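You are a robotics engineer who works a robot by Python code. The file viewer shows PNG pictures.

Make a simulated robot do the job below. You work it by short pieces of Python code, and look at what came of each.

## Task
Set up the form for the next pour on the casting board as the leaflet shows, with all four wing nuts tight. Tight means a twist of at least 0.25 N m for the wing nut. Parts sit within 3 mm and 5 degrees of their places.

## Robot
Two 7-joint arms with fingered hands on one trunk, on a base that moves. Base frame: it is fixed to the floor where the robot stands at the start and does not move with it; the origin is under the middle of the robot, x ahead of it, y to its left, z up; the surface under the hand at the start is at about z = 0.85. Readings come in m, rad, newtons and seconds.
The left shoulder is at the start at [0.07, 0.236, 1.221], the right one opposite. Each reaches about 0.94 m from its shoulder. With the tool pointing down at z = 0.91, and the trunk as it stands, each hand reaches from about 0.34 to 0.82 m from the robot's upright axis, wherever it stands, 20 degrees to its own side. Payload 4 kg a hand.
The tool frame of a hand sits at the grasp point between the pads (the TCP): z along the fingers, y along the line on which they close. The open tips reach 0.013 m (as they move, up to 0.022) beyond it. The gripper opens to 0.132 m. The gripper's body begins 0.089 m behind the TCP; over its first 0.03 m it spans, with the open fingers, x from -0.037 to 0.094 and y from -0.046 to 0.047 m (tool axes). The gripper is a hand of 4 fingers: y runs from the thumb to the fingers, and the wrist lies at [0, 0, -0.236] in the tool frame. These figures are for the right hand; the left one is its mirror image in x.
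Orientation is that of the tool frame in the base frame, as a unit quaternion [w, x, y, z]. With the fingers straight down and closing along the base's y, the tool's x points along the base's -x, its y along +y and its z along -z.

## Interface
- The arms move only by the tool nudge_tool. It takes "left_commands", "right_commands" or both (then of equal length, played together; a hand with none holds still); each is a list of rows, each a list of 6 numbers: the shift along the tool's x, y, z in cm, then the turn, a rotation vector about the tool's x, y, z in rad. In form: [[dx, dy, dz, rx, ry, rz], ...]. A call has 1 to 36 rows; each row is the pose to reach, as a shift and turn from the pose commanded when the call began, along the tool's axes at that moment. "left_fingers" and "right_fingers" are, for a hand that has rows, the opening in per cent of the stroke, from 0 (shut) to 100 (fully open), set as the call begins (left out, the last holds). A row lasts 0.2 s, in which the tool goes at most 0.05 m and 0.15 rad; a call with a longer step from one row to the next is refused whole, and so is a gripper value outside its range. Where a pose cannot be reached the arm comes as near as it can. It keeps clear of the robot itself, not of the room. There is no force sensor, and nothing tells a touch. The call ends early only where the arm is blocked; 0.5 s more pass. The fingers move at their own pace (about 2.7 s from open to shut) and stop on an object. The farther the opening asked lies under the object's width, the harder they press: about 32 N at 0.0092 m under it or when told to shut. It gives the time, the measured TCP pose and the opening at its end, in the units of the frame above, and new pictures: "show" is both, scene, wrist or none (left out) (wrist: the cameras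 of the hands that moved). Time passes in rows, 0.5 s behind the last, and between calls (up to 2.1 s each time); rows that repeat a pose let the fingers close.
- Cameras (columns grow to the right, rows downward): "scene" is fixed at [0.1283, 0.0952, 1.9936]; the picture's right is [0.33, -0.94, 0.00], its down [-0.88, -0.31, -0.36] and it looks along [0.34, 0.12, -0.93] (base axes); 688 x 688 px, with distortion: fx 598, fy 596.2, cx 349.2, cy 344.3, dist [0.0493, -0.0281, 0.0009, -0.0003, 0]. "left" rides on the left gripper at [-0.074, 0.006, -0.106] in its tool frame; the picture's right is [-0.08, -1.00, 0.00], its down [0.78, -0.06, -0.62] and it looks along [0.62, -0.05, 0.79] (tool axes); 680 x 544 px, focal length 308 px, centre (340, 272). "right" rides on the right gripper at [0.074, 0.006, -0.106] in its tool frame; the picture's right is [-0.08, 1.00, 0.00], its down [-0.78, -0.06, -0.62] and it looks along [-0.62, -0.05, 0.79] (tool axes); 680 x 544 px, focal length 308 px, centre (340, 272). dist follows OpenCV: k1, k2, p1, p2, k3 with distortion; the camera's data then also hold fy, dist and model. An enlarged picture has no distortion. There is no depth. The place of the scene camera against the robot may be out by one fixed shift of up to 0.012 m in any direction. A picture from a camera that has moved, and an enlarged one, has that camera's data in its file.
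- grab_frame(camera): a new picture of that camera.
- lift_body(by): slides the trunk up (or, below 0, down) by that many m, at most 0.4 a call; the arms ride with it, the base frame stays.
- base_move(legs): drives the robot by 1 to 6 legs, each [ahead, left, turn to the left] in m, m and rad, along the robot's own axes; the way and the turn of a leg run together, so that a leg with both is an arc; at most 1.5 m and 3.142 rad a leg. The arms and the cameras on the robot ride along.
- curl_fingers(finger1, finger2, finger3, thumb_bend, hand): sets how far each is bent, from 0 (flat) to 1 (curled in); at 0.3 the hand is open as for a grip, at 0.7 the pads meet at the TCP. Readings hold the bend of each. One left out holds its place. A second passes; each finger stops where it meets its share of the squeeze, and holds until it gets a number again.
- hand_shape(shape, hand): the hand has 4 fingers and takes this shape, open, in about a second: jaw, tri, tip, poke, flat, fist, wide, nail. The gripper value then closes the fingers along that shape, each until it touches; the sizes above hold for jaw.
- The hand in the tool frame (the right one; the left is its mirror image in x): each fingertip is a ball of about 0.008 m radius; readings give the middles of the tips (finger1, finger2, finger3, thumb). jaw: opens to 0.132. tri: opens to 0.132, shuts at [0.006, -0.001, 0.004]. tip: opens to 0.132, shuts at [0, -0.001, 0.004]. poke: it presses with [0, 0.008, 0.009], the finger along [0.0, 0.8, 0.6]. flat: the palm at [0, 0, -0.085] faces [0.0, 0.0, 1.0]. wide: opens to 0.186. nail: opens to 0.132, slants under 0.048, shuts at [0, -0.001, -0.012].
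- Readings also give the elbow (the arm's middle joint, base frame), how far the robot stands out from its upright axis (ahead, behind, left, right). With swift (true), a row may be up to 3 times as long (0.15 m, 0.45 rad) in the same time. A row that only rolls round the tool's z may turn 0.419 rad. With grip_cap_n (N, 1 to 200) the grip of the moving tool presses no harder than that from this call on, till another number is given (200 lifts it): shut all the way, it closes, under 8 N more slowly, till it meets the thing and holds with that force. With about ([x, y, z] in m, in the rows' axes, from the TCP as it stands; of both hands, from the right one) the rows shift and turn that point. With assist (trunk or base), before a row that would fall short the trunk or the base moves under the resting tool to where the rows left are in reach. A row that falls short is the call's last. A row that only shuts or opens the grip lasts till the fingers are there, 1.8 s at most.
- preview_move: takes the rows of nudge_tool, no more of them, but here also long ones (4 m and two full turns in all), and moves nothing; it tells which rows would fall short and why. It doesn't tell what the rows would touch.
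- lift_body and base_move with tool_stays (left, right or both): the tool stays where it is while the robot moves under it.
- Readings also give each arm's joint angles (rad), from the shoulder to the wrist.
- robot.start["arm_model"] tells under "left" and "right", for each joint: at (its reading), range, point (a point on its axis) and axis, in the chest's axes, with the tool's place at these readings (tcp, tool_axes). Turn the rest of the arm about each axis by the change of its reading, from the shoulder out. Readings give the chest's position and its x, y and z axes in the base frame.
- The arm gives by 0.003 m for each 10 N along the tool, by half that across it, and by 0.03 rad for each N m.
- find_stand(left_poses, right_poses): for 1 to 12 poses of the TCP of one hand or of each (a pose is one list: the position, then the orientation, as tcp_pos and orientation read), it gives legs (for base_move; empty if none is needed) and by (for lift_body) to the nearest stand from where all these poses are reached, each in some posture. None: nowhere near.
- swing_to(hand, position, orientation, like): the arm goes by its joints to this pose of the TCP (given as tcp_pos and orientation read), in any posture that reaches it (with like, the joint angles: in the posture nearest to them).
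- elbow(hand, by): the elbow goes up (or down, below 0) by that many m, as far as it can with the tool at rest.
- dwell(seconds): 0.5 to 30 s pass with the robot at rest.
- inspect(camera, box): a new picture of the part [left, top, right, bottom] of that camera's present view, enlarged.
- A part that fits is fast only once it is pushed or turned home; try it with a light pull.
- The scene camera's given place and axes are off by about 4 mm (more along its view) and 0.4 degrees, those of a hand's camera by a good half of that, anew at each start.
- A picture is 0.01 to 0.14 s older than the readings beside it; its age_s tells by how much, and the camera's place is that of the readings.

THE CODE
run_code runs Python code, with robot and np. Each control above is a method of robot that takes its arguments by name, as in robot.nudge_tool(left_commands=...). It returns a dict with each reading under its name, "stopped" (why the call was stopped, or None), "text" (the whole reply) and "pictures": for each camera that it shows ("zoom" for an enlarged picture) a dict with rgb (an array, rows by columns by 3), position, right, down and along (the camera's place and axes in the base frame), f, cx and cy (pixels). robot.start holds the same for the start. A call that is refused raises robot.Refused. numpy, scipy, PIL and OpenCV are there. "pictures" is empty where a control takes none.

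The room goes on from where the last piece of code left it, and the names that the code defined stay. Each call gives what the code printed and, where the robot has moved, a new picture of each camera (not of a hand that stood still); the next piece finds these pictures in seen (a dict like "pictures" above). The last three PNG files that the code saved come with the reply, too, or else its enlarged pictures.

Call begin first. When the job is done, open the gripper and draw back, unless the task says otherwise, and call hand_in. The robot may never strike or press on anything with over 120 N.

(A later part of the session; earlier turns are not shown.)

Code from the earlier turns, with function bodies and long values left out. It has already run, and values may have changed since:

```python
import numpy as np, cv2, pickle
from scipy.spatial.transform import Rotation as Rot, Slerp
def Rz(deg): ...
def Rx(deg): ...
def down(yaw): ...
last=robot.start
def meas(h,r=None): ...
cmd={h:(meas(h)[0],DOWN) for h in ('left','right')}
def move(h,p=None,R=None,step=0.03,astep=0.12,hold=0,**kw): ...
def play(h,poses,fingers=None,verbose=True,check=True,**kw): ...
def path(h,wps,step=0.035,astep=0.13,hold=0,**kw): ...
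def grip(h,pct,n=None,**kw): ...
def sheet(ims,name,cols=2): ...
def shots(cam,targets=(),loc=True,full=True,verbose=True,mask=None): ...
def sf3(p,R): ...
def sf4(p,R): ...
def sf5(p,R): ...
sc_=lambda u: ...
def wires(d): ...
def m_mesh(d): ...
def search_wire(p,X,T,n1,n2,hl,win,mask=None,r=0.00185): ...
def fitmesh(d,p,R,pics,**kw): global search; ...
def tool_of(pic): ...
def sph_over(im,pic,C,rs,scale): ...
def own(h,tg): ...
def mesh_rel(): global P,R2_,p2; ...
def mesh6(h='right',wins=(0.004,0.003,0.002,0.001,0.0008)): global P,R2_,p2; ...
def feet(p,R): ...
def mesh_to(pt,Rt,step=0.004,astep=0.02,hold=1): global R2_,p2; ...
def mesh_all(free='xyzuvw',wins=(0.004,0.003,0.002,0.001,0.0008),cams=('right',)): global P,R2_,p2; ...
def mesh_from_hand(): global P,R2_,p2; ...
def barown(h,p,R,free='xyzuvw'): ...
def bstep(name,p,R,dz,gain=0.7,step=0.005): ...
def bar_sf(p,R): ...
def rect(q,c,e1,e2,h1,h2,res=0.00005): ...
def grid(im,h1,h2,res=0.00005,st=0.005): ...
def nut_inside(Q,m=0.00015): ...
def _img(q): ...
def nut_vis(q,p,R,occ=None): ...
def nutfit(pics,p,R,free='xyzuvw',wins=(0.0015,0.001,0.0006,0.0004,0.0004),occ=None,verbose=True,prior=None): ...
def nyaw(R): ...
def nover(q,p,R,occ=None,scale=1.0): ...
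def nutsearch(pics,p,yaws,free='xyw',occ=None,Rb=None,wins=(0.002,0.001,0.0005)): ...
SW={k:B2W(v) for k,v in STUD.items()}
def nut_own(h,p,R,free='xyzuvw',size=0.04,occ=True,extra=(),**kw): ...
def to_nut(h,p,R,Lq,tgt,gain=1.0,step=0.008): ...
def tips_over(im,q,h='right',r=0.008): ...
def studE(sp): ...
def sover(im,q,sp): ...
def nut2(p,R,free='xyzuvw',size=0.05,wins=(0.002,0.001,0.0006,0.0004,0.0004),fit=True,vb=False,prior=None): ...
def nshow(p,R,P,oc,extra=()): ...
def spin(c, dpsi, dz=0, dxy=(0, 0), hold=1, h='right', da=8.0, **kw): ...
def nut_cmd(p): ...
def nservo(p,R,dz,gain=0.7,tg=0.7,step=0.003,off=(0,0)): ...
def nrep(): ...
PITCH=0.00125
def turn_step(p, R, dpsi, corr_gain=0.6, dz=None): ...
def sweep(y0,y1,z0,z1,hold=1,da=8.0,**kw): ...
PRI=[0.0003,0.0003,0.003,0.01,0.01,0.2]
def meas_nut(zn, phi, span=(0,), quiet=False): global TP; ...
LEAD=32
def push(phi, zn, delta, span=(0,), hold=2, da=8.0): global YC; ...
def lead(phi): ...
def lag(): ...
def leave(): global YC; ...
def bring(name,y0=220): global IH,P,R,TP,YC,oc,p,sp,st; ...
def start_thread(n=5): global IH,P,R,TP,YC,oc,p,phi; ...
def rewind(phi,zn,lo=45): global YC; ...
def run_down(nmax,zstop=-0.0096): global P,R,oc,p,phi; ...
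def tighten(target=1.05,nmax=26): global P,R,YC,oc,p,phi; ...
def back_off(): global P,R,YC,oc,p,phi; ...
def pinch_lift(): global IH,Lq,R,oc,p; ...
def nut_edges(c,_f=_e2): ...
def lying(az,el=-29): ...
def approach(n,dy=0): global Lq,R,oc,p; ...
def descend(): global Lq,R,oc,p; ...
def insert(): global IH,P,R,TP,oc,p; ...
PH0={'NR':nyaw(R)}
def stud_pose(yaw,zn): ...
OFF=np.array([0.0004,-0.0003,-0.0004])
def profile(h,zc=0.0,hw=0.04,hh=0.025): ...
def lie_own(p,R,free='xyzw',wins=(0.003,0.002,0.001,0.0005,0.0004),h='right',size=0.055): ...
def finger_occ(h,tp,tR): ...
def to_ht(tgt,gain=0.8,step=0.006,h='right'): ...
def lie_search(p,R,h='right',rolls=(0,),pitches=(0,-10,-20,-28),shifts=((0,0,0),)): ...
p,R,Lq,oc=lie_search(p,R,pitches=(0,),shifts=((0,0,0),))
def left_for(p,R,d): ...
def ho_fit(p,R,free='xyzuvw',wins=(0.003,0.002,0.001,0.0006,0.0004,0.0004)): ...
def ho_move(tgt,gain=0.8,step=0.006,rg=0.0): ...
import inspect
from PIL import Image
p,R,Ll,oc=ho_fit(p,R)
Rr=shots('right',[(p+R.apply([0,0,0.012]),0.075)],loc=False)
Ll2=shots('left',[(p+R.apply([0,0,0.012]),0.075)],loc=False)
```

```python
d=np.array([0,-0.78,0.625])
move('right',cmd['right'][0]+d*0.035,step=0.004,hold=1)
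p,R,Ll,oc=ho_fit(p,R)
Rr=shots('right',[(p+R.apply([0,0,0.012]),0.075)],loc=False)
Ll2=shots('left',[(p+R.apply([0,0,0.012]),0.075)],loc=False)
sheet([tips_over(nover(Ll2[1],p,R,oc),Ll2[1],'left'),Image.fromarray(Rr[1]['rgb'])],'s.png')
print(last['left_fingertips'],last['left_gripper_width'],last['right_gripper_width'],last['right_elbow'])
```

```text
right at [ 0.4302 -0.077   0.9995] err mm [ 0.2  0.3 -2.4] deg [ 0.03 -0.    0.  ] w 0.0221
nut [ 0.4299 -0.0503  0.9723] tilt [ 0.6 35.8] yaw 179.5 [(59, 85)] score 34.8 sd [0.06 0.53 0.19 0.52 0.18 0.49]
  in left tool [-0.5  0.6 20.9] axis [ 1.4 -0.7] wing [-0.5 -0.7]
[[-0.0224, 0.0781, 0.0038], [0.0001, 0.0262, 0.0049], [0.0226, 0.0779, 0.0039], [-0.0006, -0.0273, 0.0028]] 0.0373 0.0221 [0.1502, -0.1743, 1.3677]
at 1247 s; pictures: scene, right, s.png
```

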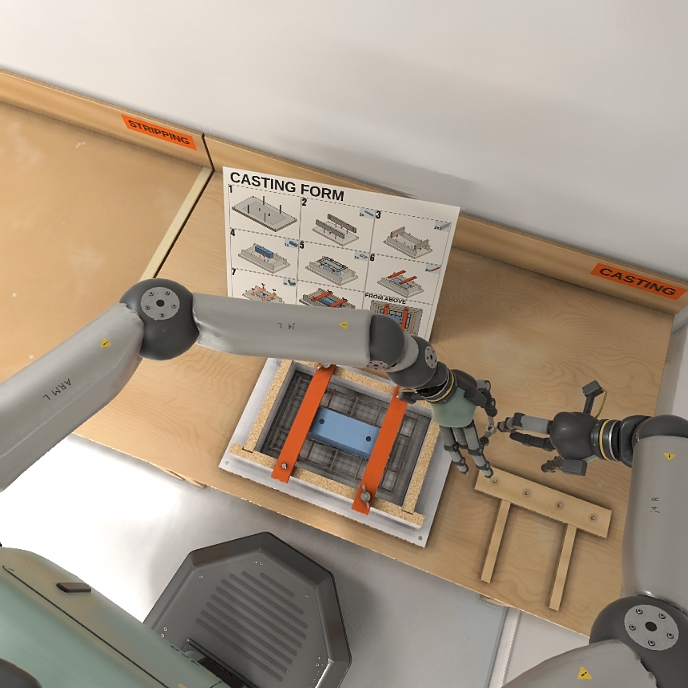

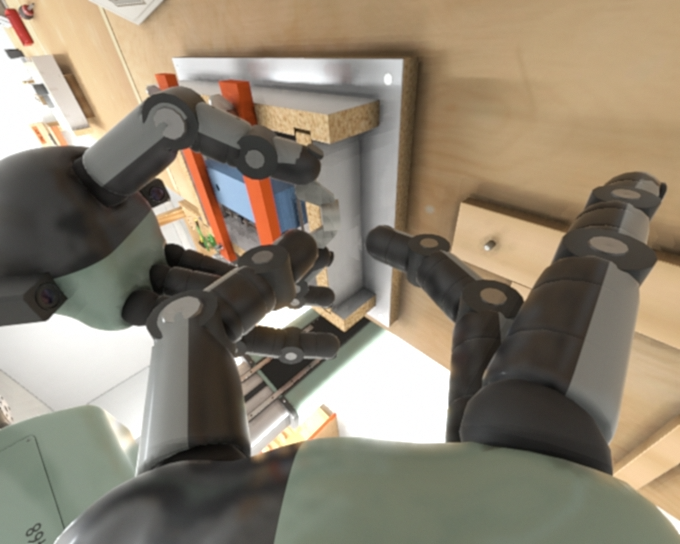

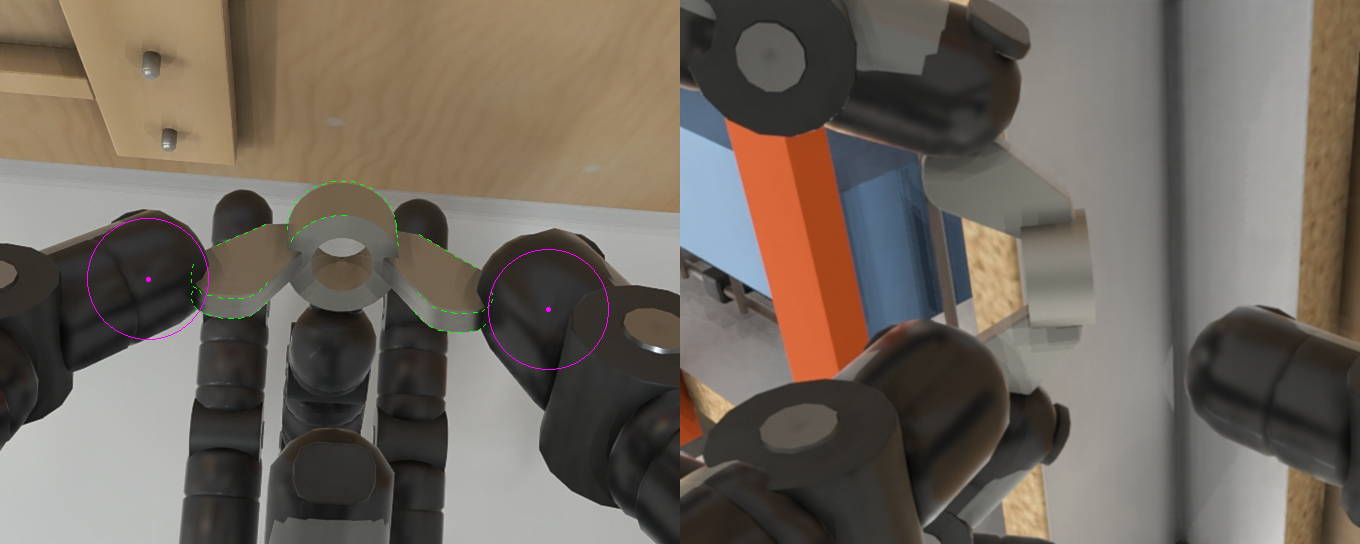

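```python
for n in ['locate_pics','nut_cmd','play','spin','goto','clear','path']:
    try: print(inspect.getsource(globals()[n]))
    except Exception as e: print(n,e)
tp,tR=tool_of(Ll[0]); IHL=(tR.inv().apply(p-tp),tR.inv()*R)
move('left',[0.42,0.03,1.03],down(90),step=0.012,astep=0.08,hold=1)
tp,tR=meas('left'); p=tp+tR.apply(IHL[0]); R=tR*IHL[1]
Lq=shots('left',[(p+R.apply([0,0,0.012]),0.055)],loc=False); tp,tR=tool_of(Lq[0]); p=tp+tR.apply(IHL[0]); R=tR*IHL[1]
oc=finger_occ('left',tp,tR)
p,R,sc=nutfit([Lq[1]],p,R,free='xyzuvw',occ=oc,wins=(0.001,0.0006,0.0004,0.0004),prior=[0.005]*3+[0.05]*3)
print((tR.inv().apply(p-tp)*1e3).round(1),np.degrees((tR.inv()*R).apply([0,0,1])[:2]).round(1))
nover(Lq[1],p,R,oc).save('s.png')
```

```text
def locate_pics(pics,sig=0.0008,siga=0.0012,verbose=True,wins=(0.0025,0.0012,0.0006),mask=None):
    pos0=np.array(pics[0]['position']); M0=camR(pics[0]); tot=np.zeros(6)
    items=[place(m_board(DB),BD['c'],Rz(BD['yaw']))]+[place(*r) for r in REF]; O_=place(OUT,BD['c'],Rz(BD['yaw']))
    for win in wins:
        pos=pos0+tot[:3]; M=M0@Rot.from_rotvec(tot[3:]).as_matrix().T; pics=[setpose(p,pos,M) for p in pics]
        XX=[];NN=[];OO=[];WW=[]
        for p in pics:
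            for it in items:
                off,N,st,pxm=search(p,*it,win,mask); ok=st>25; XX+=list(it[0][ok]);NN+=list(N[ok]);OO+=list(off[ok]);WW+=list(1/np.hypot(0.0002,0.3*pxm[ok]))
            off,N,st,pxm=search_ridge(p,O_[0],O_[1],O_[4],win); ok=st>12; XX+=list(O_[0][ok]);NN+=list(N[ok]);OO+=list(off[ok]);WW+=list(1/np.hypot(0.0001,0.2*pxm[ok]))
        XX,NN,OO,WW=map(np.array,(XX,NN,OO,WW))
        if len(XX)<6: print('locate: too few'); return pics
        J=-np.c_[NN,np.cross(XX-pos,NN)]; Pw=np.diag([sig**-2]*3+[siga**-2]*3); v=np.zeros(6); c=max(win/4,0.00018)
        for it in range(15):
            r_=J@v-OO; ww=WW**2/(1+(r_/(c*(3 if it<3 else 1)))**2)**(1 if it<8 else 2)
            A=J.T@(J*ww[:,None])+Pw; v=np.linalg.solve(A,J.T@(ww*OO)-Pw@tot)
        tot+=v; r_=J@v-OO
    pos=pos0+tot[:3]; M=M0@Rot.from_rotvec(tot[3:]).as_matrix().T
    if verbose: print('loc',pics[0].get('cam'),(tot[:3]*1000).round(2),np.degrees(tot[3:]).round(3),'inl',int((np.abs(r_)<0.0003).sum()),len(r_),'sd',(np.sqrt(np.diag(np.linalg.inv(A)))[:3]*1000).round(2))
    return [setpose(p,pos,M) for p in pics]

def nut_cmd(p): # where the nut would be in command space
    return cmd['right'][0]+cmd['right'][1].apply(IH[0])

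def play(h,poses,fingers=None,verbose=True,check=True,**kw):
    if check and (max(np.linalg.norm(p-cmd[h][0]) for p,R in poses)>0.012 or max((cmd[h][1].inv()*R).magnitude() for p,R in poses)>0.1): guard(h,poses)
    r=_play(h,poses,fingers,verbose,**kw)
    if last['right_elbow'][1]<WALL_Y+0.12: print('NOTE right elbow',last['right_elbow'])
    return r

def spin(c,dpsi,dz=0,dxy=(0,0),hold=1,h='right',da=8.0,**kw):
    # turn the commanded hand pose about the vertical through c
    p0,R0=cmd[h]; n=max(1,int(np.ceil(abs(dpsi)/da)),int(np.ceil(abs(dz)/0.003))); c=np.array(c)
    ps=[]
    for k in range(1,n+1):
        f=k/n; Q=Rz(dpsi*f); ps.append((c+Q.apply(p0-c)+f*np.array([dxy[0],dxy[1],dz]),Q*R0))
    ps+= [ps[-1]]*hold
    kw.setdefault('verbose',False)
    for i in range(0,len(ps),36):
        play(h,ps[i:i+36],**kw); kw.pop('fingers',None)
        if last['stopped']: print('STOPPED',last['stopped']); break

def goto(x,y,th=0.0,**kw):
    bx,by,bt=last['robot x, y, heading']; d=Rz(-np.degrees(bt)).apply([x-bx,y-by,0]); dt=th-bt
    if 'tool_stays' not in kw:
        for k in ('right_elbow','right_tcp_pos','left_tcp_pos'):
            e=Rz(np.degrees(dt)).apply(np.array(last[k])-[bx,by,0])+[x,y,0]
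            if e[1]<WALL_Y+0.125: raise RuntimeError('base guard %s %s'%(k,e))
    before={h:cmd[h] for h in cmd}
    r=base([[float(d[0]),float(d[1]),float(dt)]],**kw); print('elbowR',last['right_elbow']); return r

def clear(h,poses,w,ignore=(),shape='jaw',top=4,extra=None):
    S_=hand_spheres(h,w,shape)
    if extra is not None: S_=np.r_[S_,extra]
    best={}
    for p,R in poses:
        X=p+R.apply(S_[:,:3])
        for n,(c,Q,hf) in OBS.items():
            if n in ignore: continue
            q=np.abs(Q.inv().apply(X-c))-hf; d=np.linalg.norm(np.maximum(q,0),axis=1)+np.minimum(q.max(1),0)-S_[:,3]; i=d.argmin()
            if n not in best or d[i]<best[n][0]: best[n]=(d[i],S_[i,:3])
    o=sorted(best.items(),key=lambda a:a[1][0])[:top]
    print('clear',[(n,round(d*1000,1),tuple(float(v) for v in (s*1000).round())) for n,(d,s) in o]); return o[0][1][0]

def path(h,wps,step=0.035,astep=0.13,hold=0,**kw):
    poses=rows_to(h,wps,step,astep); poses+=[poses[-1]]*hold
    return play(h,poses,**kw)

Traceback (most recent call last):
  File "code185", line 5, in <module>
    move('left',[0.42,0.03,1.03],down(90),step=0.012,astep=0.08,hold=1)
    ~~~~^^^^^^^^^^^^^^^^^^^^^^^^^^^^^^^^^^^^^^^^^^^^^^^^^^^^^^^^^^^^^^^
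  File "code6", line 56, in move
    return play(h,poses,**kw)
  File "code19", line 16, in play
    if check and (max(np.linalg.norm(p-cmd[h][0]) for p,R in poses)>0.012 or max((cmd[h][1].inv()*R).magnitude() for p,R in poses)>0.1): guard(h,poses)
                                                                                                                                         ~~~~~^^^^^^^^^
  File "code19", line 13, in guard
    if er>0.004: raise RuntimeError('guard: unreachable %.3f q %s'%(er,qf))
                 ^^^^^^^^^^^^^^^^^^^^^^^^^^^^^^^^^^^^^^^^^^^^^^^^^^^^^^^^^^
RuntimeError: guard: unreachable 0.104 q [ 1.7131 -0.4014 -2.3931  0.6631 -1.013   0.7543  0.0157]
at 1247 s; pictures: none, as the robot has not moved
```

```python
st='NL'; sp=SW[st]
R0=cmd['left'][1]
path('left',[([0.42,0.01,1.025],R0),([0.33,0.15,1.03],Rx(-24)*down(90)),([sp[0],sp[1],1.01],down(90))],step=0.015,astep=0.06,hold=2)
def ownL():
    global IHL
    Lq=shots('left',[(meas('left')[0]+meas('left')[1].apply([0,0,0.01]),0.055)],loc=False); tp,tR=tool_of(Lq[0]); p=tp+tR.apply(IHL[0]); R=tR*IHL[1]
    oc=finger_occ('left',tp,tR)
    p,R,sc=nutfit([Lq[1]],p,R,free='xyzuvw',occ=oc,wins=(0.001,0.0006,0.0004,0.0004),prior=[0.005]*3+[0.05]*3)
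    print((tR.inv().apply(p-tp)*1e3).round(1),np.degrees((tR.inv()*R).apply([0,0,1])[:2]).round(1))
    IHL=(tR.inv().apply(p-tp),tR.inv()*R)
    return p,R,Lq,oc
p,R,Lq,oc=ownL()
nover(Lq[1],p,R,oc).save('s.png')
print(last['left_joint angles'],last['left_elbow'],last['left_gripper_width'])
```

```text
left at [0.2581 0.2687 1.0079] err mm [-1.6 -0.8 -2.1] deg [0.24 0.08 0.  ] w 0.0363
nut [0.2603 0.2693 0.9879] tilt [-0.6 -1.2] yaw 179.9 [(115, 152)] score 82.2 sd [0.03 0.19 0.29 0.26 0.4  0.31]
[-0.5  0.5 21.1] [1.  0.6]
[1.684, 0.255, -1.911, 2.086, -1.248, -0.056, 0.433] [0.3446, 0.5188, 1.4155] 0.0363
at 1253 s; pictures: scene, left, s.png
```

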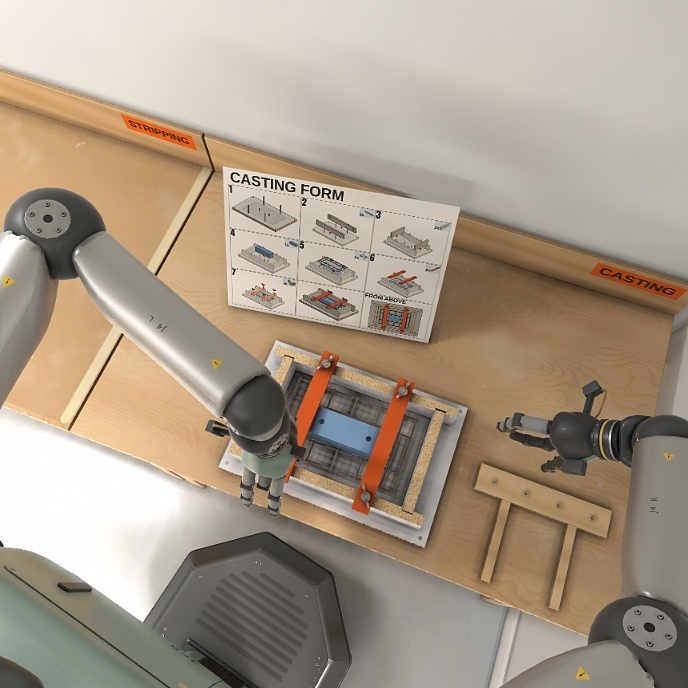

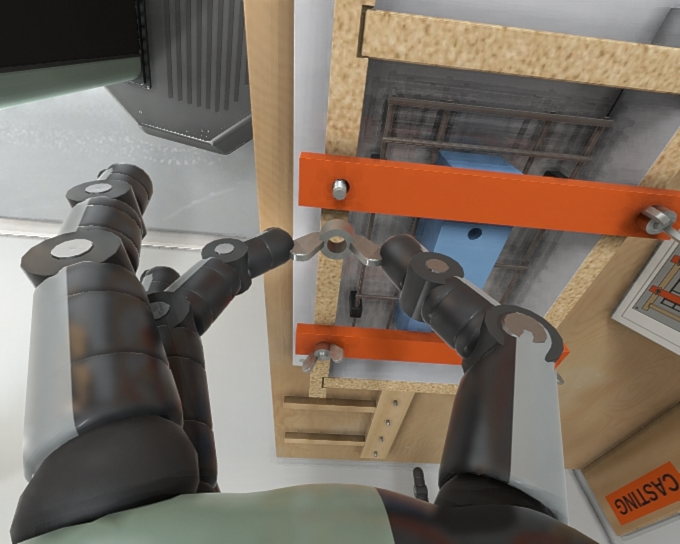

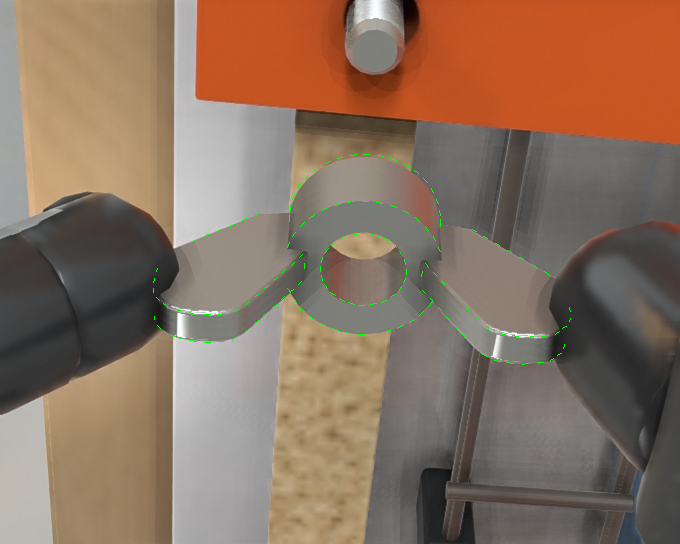

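```python
path('right',[([0.40,-0.06,1.04],Rx(35)*down(170)),([0.33,0.0,1.04],Rx(22)*down(120)),([0.28,0.05,1.0],Rx(20)*down(90))],step=0.02,astep=0.1,hold=2)
def nut2L(p,R,free='xyzuvw',size=0.05,wins=(0.002,0.001,0.0006,0.0004,0.0004),fit=True,vb=False,prior=None):
    c=p+R.apply([0,0,0.006])
    Ll=shots('left',[(c,size)],verbose=vb); Rr=shots('right',[(c,size)],verbose=vb)
    tp,tR=tool_of(Ll[0]); oc=finger_occ('left',tp,tR)
    P=[Ll[1]]+Rr[1:2]
    if fit:
        p,R,_=nutfit(P,p,R,free=free,occ=oc,wins=wins,prior=prior)
        print('  vs stud mm',((p-sp)*1000).round(2),' in tool',(tR.inv().apply(p-tp)*1000).round(1),'axis',np.degrees((tR.inv()*R).apply([0,0,1])[:2]).round(1),'hand yaw',round(nyaw(tR)-180,1))
    return p,R,P,oc,(tp,tR)
def nservoL(p,R,dz,gain=0.7,tg=0.7,step=0.003,off=(0,0)):
    d=sp+[off[0],off[1],dz]-p; d[:2]*=gain
    ax=R.apply([0,0,1]); Q=Rot.from_rotvec(np.cross(ax,[0,0,1])*tg)
    c=cmd['left'][0]+cmd['left'][1].apply(IHL[0])
    move('left',c+d+Q.apply(cmd['left'][0]-c),Q*cmd['left'][1],step=step,hold=2,verbose=False)
    return p+d,Q*R
p,R,Lq,oc=ownL()
p,R=nservoL(p,R,0.012,0.5,0.5,step=0.006)
p,R,P,oc,TP=nut2L(p,R,vb=True,wins=(0.003,0.002,0.001,0.0006,0.0004))
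nshow(p,R,P,oc); print(last['right_elbow'],last['right_joint angles'])
```

```text
right at [0.2772 0.0503 1.0004] err mm [-2.8  0.3  0.4] deg [0.2  0.16 0.03] w 0.0221
nut [0.2606 0.2691 0.9879] tilt [-0.7 -1.2] yaw 180.0 [(122, 151)] score 85.2 sd [0.04 0.2  0.31 0.26 0.38 0.31]
[-0.4  0.4 21.1] [1.  0.7]
loc left [-0.54 -0.22 -1.34] [-0.026  0.007  0.021] inl 88 134 sd [0.18 0.22 0.19]
loc right [ 0.35 -1.37  0.6 ] [-0.041 -0.057  0.033] inl 73 136 sd [0.2  0.21 0.24]
nut [0.2581 0.2701 0.9538] tilt [0.4 0.4] yaw -179.9 [(116, 153), (61, 148)] score 136.5 sd [0.03 0.03 0.02 0.2  0.19 0.22]
  vs stud mm [-1.52  0.6  11.2 ]  in tool [ 0.3  0.5 21.9] axis [-0.1  0.2] hand yaw -270.1
[0.0694, -0.2351, 1.379] [1.536, 0.955, -1.84, 1.998, -1.051, 0.099, -0.754]
at 1259 s; pictures: scene, right, left, s.png
```

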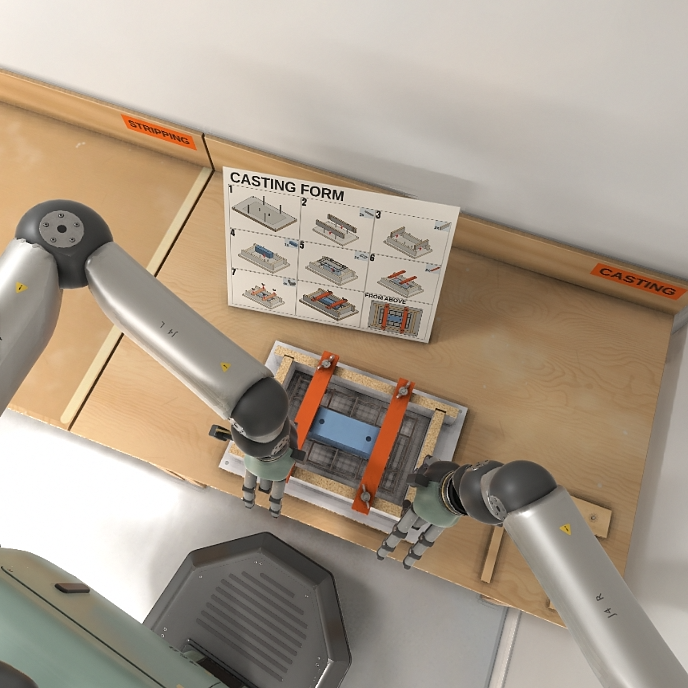

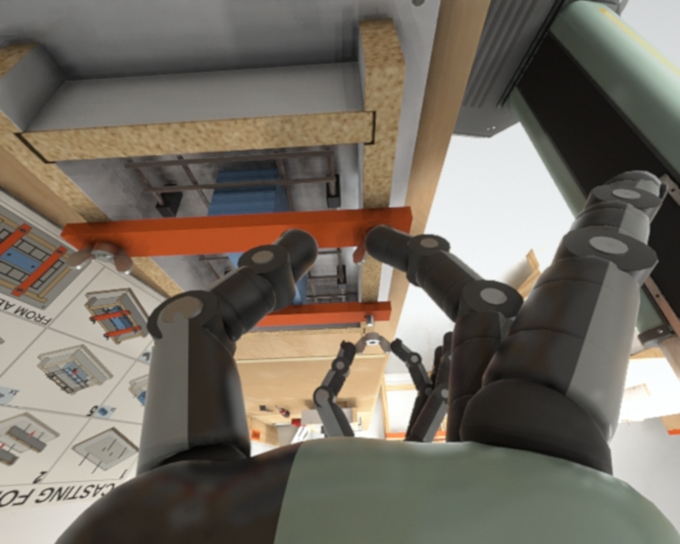

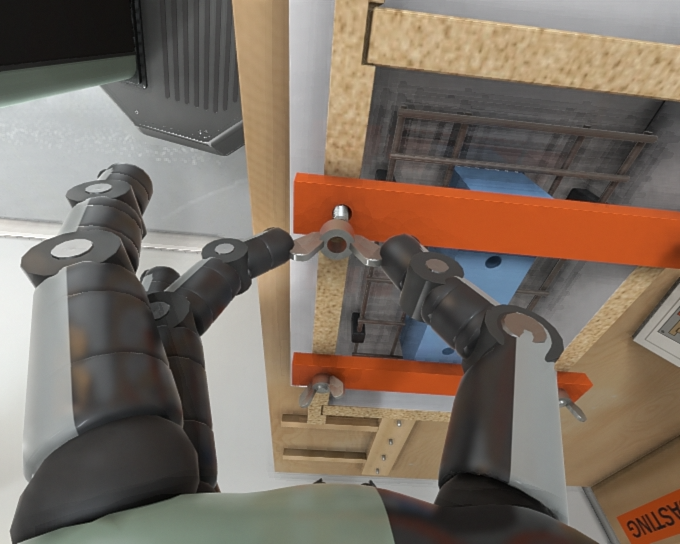

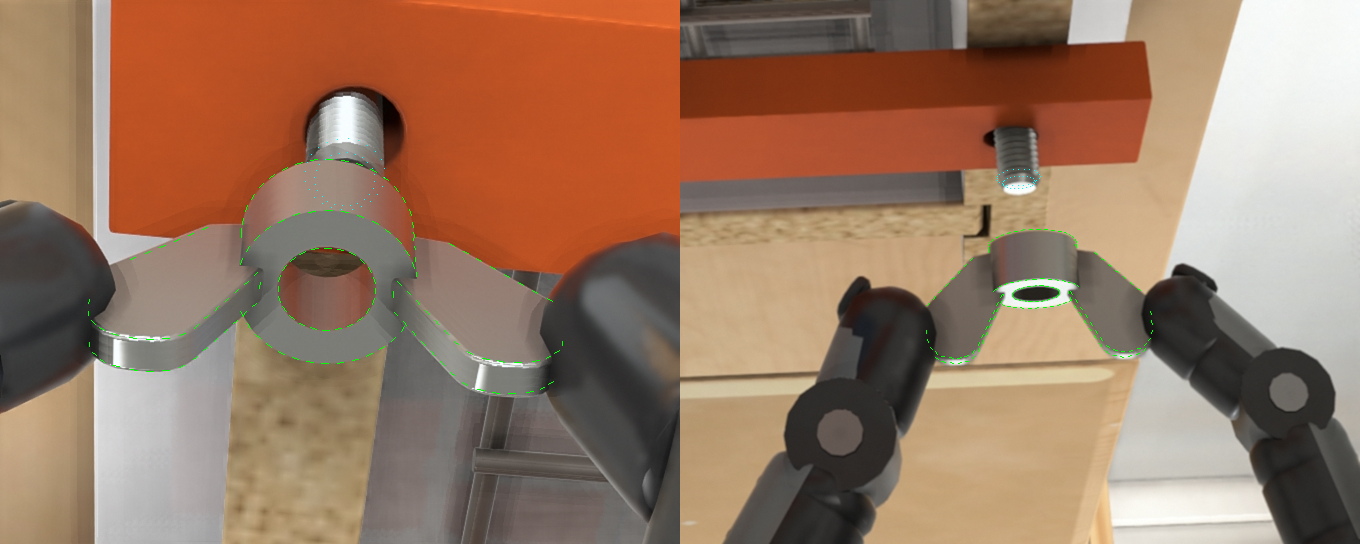

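```python
p,R=nservoL(p,R,0.005,0.7,0.5,step=0.003)
p,R,P,oc,TP=nut2L(p,R)
for k in range(5):
    p,R=nservoL(p,R,0.0022,0.55,0.4,step=0.002)
    p,R,P,oc,TP=nut2L(p,R)
    if np.hypot(*(p-sp)[:2])<0.0005: break
nshow(p,R,P,oc)
```

```text
nut [0.2596 0.2705 0.9479] tilt [0.5 0.2] yaw 179.9 [(123, 153), (70, 148)] score 148.6 sd [0.03 0.03 0.02 0.2  0.18 0.2 ]
  vs stud mm [-0.03  0.95  5.28]  in tool [ 0.1  0.5 21.7] axis [0.1 0. ] hand yaw -270.0
nut [0.2597 0.2696 0.9446] tilt [0.2 0.2] yaw -179.9 [(112, 153), (59, 148)] score 134.1 sd [0.03 0.03 0.03 0.21 0.18 0.21]
  vs stud mm [0.04 0.06 2.02]  in tool [ 0.2  0.5 21.8] axis [-0.2 -0.1] hand yaw -270.0
at 1261 s; pictures: scene, left, s.png
```

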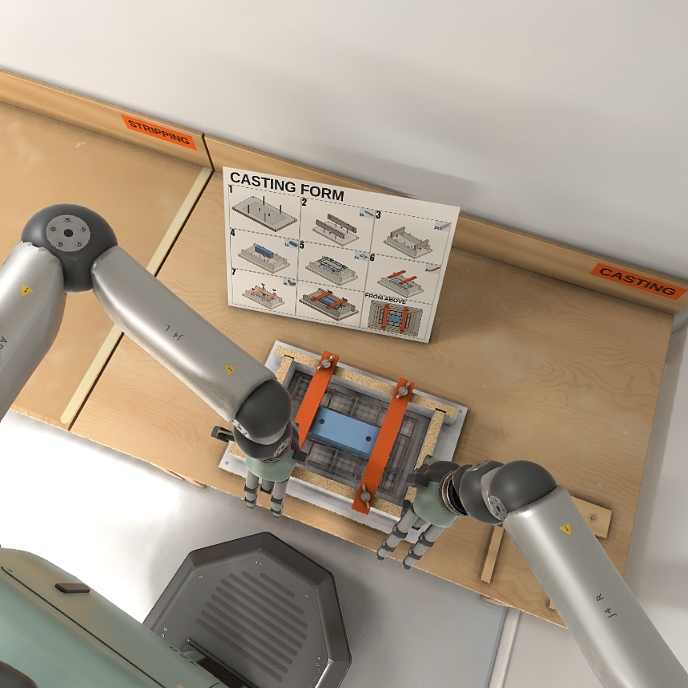

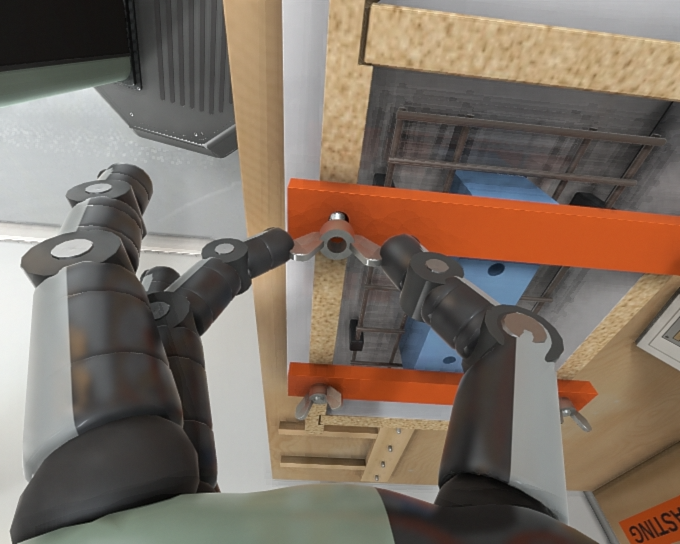

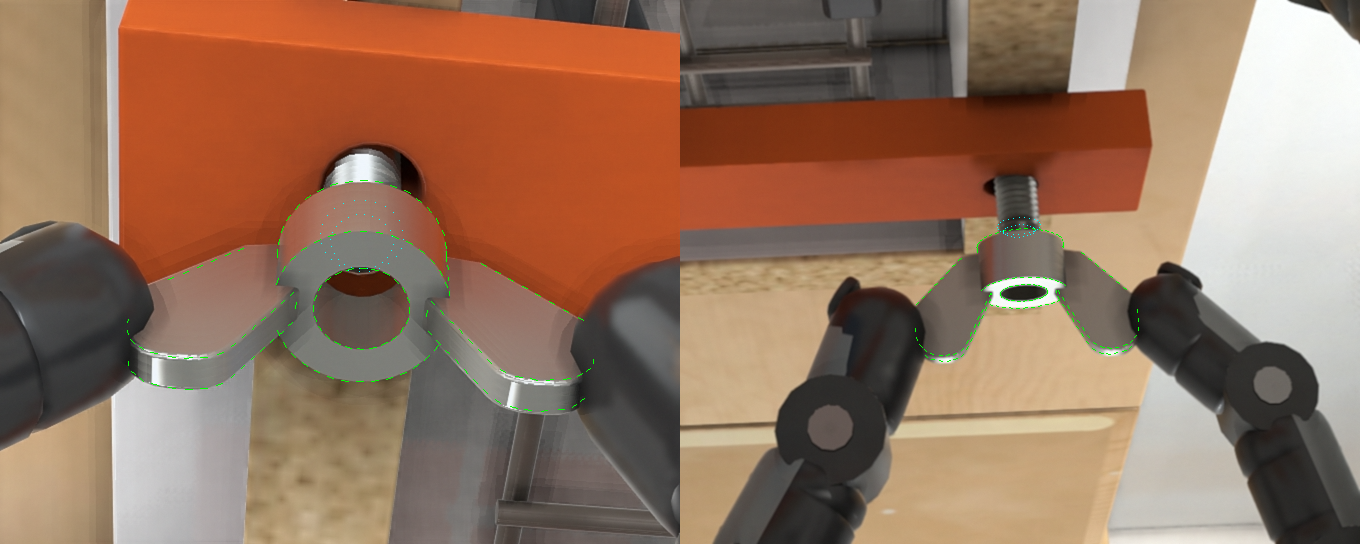

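```python
for k in range(9):
    z0=(p-sp)[2]; dz=max(z0-0.0014,-0.0062)
    p,R=nservoL(p,R,dz,0.35,0.0,step=0.001)
    p,R,P,oc,TP=nut2L(p+[0,0,0.0003],R)
    z1=(p-sp)[2]; tilt=np.degrees(np.hypot(*R.apply([0,0,1])[:2]))
    if tilt>4 or np.hypot(*(p-sp)[:2])>0.0013: print('check'); break
    if z1<-0.0047 and z0-z1<0.0005: print('seated'); break
    if z1>-0.0047 and z0-z1<0.0002: print('stalled early'); break
print('TCP',((TP[0]-sp)*1000).round(2),'cmd',((cmd['left'][0]-sp)*1000).round(2),last['left_fingertips'],last['left_gripper_width'])
nshow(p,R,P,oc)
```

```text
nut [0.2593 0.2694 0.9428] tilt [0.4 0.2] yaw 179.9 [(115, 152), (65, 147)] score 138.5 sd [0.03 0.03 0.02 0.2  0.19 0.2 ]
  vs stud mm [-0.38 -0.09  0.22]  in tool [ 0.2  0.6 21.7] axis [-0.2 -0.2] hand yaw -270.0
nut [0.2599 0.2691 0.9422] tilt [0.6 0.3] yaw 179.7 [(122, 152), (75, 148)] score 151.8 sd [0.03 0.03 0.02 0.2  0.17 0.2 ]
  vs stud mm [ 0.27 -0.46 -0.44]  in tool [ 0.2  0.6 21.8] axis [-0.2 -0.5] hand yaw -270.0
nut [0.2595 0.2695 0.9401] tilt [0.1 0.1] yaw -180.0 [(124, 153), (64, 148)] score 139.8 sd [0.03 0.03 0.03 0.2  0.18 0.2 ]
  vs stud mm [-0.21  0.02 -2.49]  in tool [ 0.1  0.5 21.6] axis [-0.1  0.1] hand yaw -270.0
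nut [0.2599 0.2694 0.9394] tilt [0.4 0.3] yaw 179.8 [(117, 152), (65, 148)] score 138.9 sd [0.03 0.03 0.03 0.2  0.18 0.2 ]
  vs stud mm [ 0.27 -0.11 -3.23]  in tool [ 0.1  0.6 21.6] axis [-0.2 -0.3] hand yaw -270.0
nut [0.2595 0.2698 0.9372] tilt [ 0.3 -0.1] yaw 179.7 [(128, 153), (65, 146)] score 148.9 sd [0.03 0.03 0.02 0.2  0.2  0.21]
  vs stud mm [-0.16  0.25 -5.41]  in tool [ 0.1  0.4 21.8] axis [ 0.2 -0.2] hand yaw -270.0
nut [0.2595 0.2698 0.9372] tilt [ 0.2 -0.2] yaw 179.9 [(120, 154), (71, 147)] score 147.0 sd [0.03 0.03 0.02 0.2  0.19 0.21]
  vs stud mm [-0.15  0.24 -5.41]  in tool [-0.1  0.8 21.4] axis [ 0.3 -0.1] hand yaw -270.0
seated
TCP [ 0.65  0.17 15.94] cmd [ 0.67 -0.52 16.99] [[-0.0224, 0.0781, 0.0038], [0.0001, 0.0262, 0.0049], [0.0226, 0.0779, 0.0039], [-0.0006, -0.0273, 0.0028]] 0.0363
at 1267 s; pictures: scene, left, s.png
```

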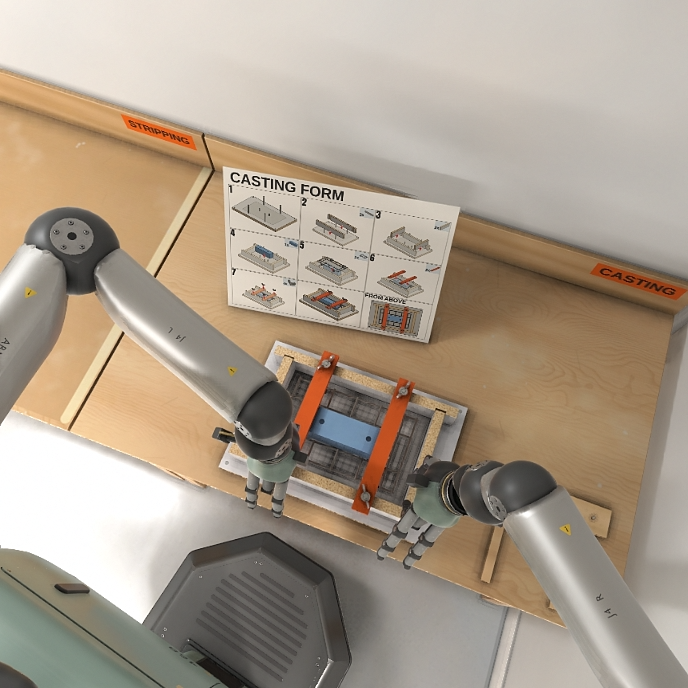

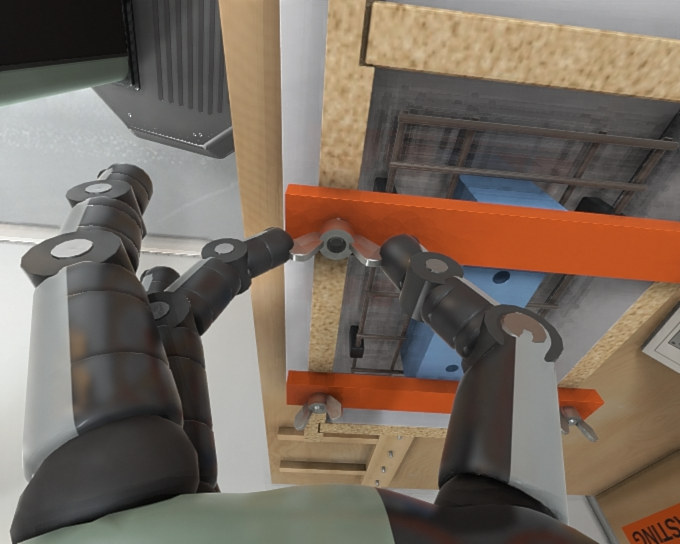

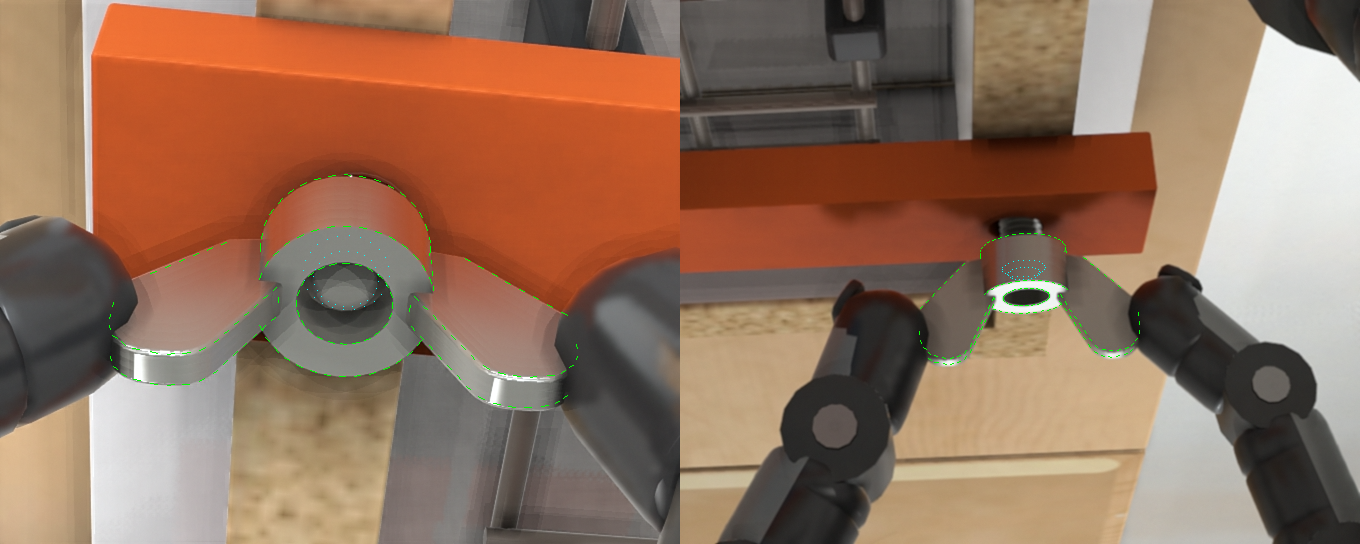

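```python
phi=nyaw(R); PH0=dict(PH0) if isinstance(PH0,dict) else PH0
print('PH0',PH0); phi0NL=phi
for k in range(3):
    want=np.array([sp[0],sp[1],p[2]]); got=TP[0]+TP[1].apply([0.0001,0.0005,0.0215]); e=want-got
    c=cmd['left'][0]+cmd['left'][1].apply([0.0001,0.0005,0.0215])
    spin(c,-30,dz=-PITCH*30/360,dxy=e[:2]*0.6,hold=2,h='left',da=6)
    p0=np.array([sp[0],sp[1],p[2]])
    p,R,P,oc,TP=nut2L(p0,Rz(phi-30),prior=PRI,wins=(0.0015,0.001,0.0005,0.0004))
    ph=nyaw(R); ph+=round((phi-30-ph)/180)*180; phi=ph
    print('phi',round(phi,1),'TCP',((TP[0]-sp)*1000).round(2),last['left_gripper_width'],last['left_joint angles'])
    if abs((nyaw(TP[1])+90-phi+90)%180-90)>8: print('slipping'); break
nshow(p,R,P,oc)
```

```text
PH0 {'NR': -166.40080792545533}
nut [0.2596 0.2698 0.9371] tilt [ 0.2 -0. ] yaw 151.1 [(120, 153), (72, 143)] score 150.7 sd [0.02 0.03 0.03 0.2  0.18 0.18]
  vs stud mm [-0.11  0.24 -5.48]  in tool [-0.6  0.8 21.1] axis [ 0.4 -0.1] hand yaw -300.0
phi 151.1 TCP [ 0.45 -0.53 15.58] 0.0363 [1.614, 0.227, -2.023, 2.005, -1.141, -0.143, -0.155]
nut [0.2597 0.2698 0.9371] tilt [0.1 0. ] yaw 122.9 [(109, 153), (57, 105)] score 124.9 sd [0.03 0.03 0.03 0.2  0.2  0.17]
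  vs stud mm [ 0.04  0.24 -5.53]  in tool [-0.5  0.9 20.8] axis [ 0.3 -0.2] hand yaw -329.9
phi 122.9 TCP [ 0.12 -0.69 15.26] 0.036 [1.702, 0.199, -2.08, 2.035, -1.073, -0.093, -0.635]
nut [0.2599 0.2698 0.9372] tilt [-0.8  0.1] yaw 93.4 [(114, 152), (0, 0)] score 87.9 sd [0.17 0.04 0.26 0.31 0.24 0.32]
  vs stud mm [ 0.23  0.27 -5.39]  in tool [-0.1  0.3 20.8] axis [1.4 0.2] hand yaw -0.1
phi 93.4 TCP [ 0.38 -0.09 15.39] 0.0361 [1.74, 0.178, -2.124, 2.033, -1.025, -0.066, -1.152]
at 1271 s; pictures: scene, left, s.png
```

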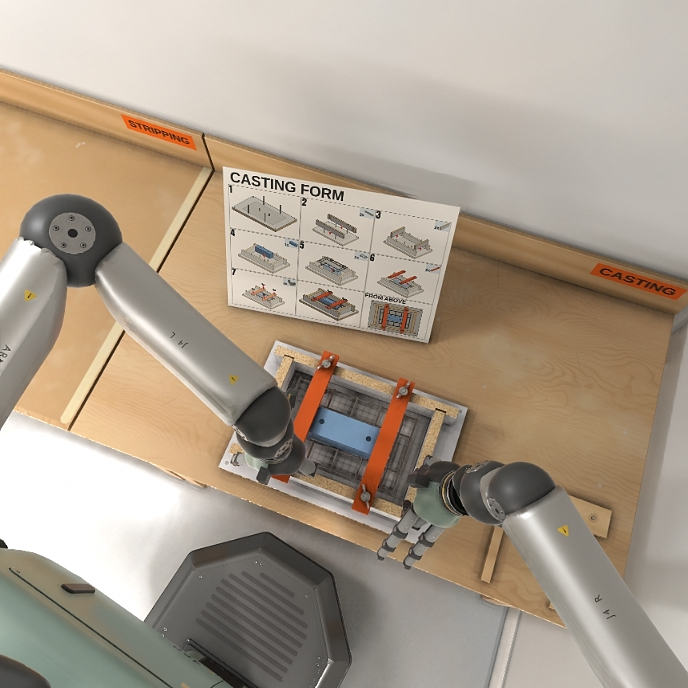

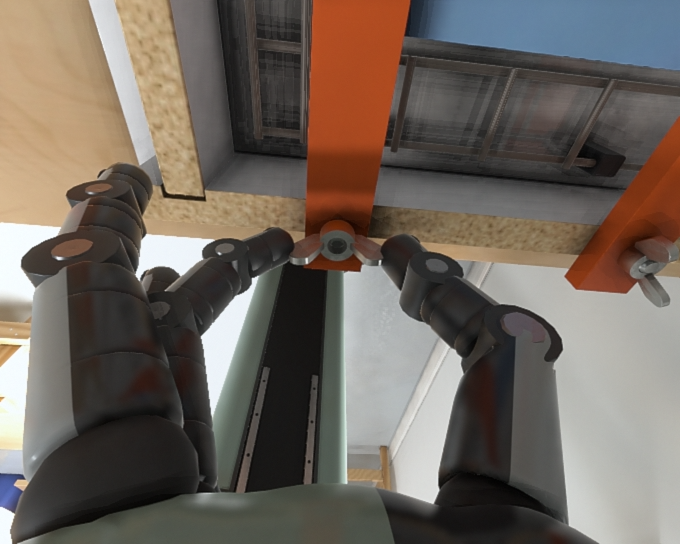

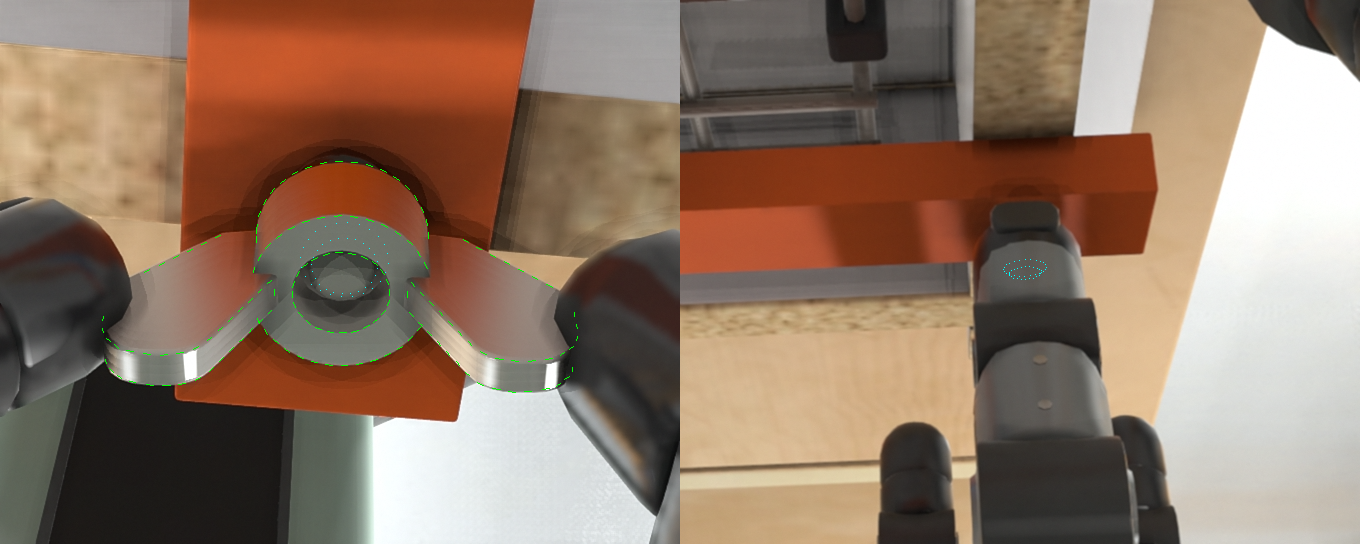

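```python
for k in range(2):
    want=np.array([sp[0],sp[1],p[2]]); got=TP[0]+TP[1].apply([-0.0002,0.0005,0.021]); e=want-got
    c=cmd['left'][0]+cmd['left'][1].apply([0.0001,0.0005,0.0215])
    spin(c,-30,dz=-PITCH*30/360,dxy=e[:2]*0.6,hold=2,h='left',da=6)
    p0=np.array([sp[0],sp[1],p[2]])
    p,R,P,oc,TP=nut2L(p0,Rz(phi-30),prior=PRI,wins=(0.0015,0.001,0.0005,0.0004))
    ph=nyaw(R); ph+=round((phi-30-ph)/180)*180; phi=ph
    print('phi',round(phi,1),'TCP',((TP[0]-sp)*1000).round(2),last['left_gripper_width'],last['left_joint angles'])
    if abs((nyaw(TP[1])+90-phi+90)%180-90)>8: print('slipping'); break
grip('left',40,5,grip_cap_n=20)
p,R,P,oc,TP=nut2L(np.array([sp[0],sp[1],p[2]]),Rz(phi),prior=PRI,wins=(0.0015,0.001,0.0005,0.0004))
nshow(p,R,P,oc)
```

```text
nut [0.2595 0.2703 0.9366] tilt [0.3 0.5] yaw 62.3 [(112, 150), (66, 110)] score 135.5 sd [0.02 0.04 0.04 0.2  0.19 0.19]
  vs stud mm [-0.19  0.83 -5.98]  in tool [ 0.2  0.7 21.6] axis [0.3 0.3] hand yaw -30.2
phi 62.3 TCP [-0.17  0.14 15.63] 0.0361 [1.78, 0.138, -2.183, 2.035, -0.956, -0.054, -1.653]
nut [0.2597 0.2698 0.9367] tilt [-0.1  0.2] yaw 33.2 [(107, 151), (63, 145)] score 132.0 sd [0.03 0.04 0.04 0.23 0.21 0.27]
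  vs stud mm [ 0.07  0.25 -5.87]  in tool [ 0.1  0.8 20.8] axis [ 0.3 -0.1] hand yaw -59.8
phi 33.2 TCP [-0.52 -0.22 14.96] 0.0361 [1.82, 0.105, -2.231, 2.042, -0.901, -0.044, -2.147]
left at [0.2577 0.2698 0.9578] err mm [-1.8  1.5 -1.3] deg [-0.1  -0.16 -0.  ] w 0.0518
nut [0.2598 0.2697 0.9368] tilt [-0.1  0.2] yaw 33.4 [(116, 158), (75, 158)] score 142.1 sd [0.02 0.04 0.04 0.22 0.2  0.22]
  vs stud mm [ 0.09  0.17 -5.78]  in tool [-0.1  1.1 20.5] axis [ 0.4 -0. ] hand yaw -59.8
at 1277 s; pictures: scene, left, s.png
```

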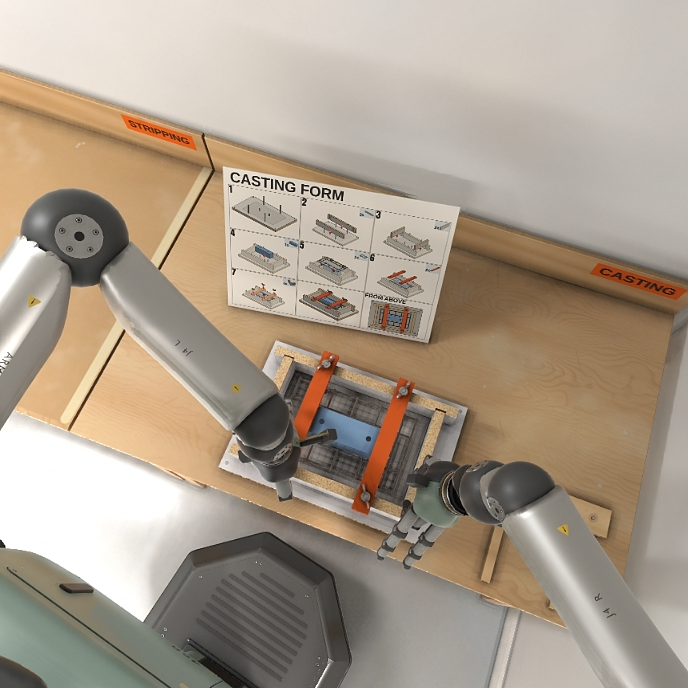

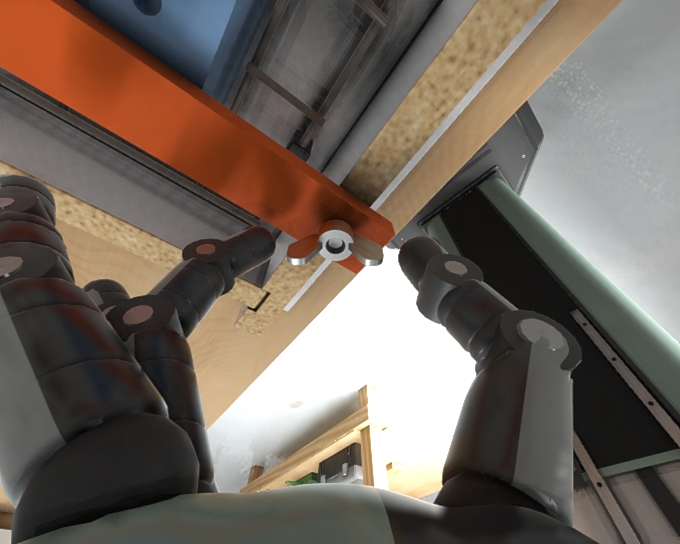

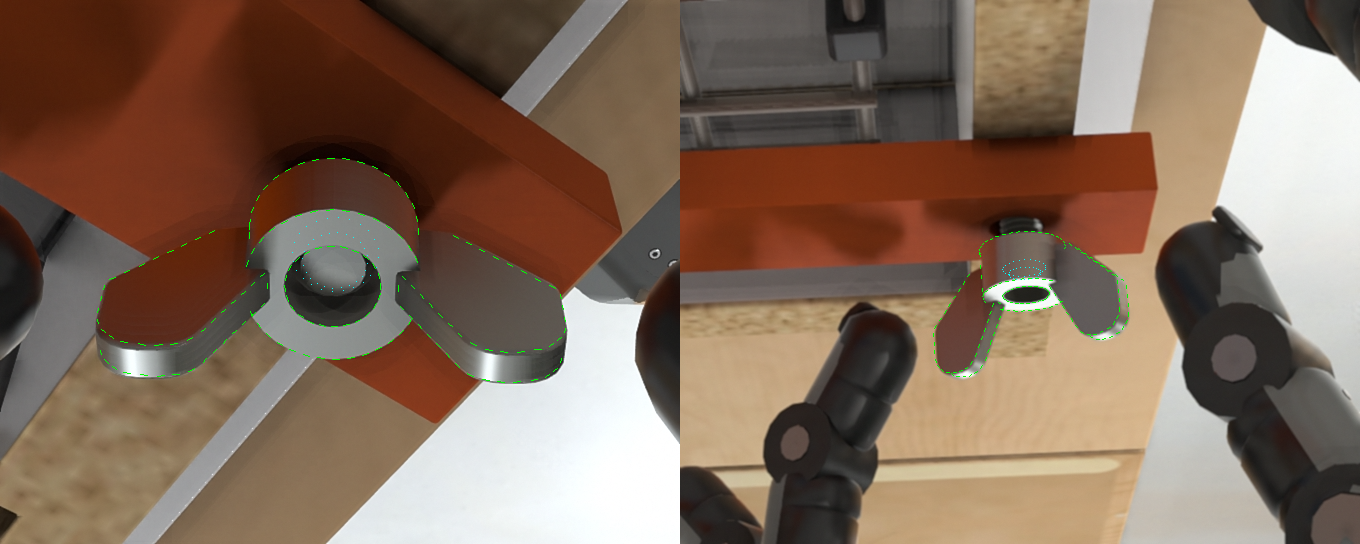

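```python
zn=p[2]; PH0['NL']=phi0NL
move('left',cmd['left'][0]+[0,0,0.06],step=0.012,verbose=False)
spin(cmd['left'][0],150,h='left',da=8)
path('left',[([0.275,0.40,1.02],Rx(-10)*down(90)),([0.28,0.485,0.99],Rx(-20)*down(90))],step=0.025,hold=1)
print('OFF',OFF,'LEAD',LEAD)
OFF=np.array([0.0004,-0.0003,-0.0004])
YC=90
p1,R1=stud_pose(YC,zn)
grip('right',41,3,grip_cap_n=40)
path('right',[([0.275,0.12,1.03],Rx(10)*down(90)),(p1+[0,0,0.06],R1),(p1+[0,0,0.035],R1)],step=0.025,hold=2)
_,_,P,oc,TP=nut2(np.array([sp[0],sp[1],zn]),Rz(phi),fit=False)
print('TCP cam vs cmd',((TP[0]-cmd['right'][0])*1e3).round(1),last['right_joint angles'],last['right_elbow'])
nshow(np.array([sp[0],sp[1],zn]),Rz(phi),P,oc)
```

```text
left at [0.2811 0.4859 0.989 ] err mm [ 1.1  0.9 -1. ] deg [ 0.13 -0.23 -0.37] w 0.052
OFF [ 0.0004 -0.0003 -0.0004] LEAD 32
right at [0.2777 0.0499 0.9998] err mm [-2.3 -0.1 -0.2] deg [0.12 0.21 0.2 ] w 0.0542
right at [0.257  0.2695 0.9917] err mm [-1.8 -0.3 -1.3] deg [ 0.24 -0.08 -0.32] w 0.0542
TCP cam vs cmd [-0.9  1.2 -1.1] [1.702, 0.068, -1.95, 1.95, -1.176, -0.016, 0.084] [0.2442, 0.0074, 1.416]
at 1292 s; pictures: scene, right, left, s.png
```

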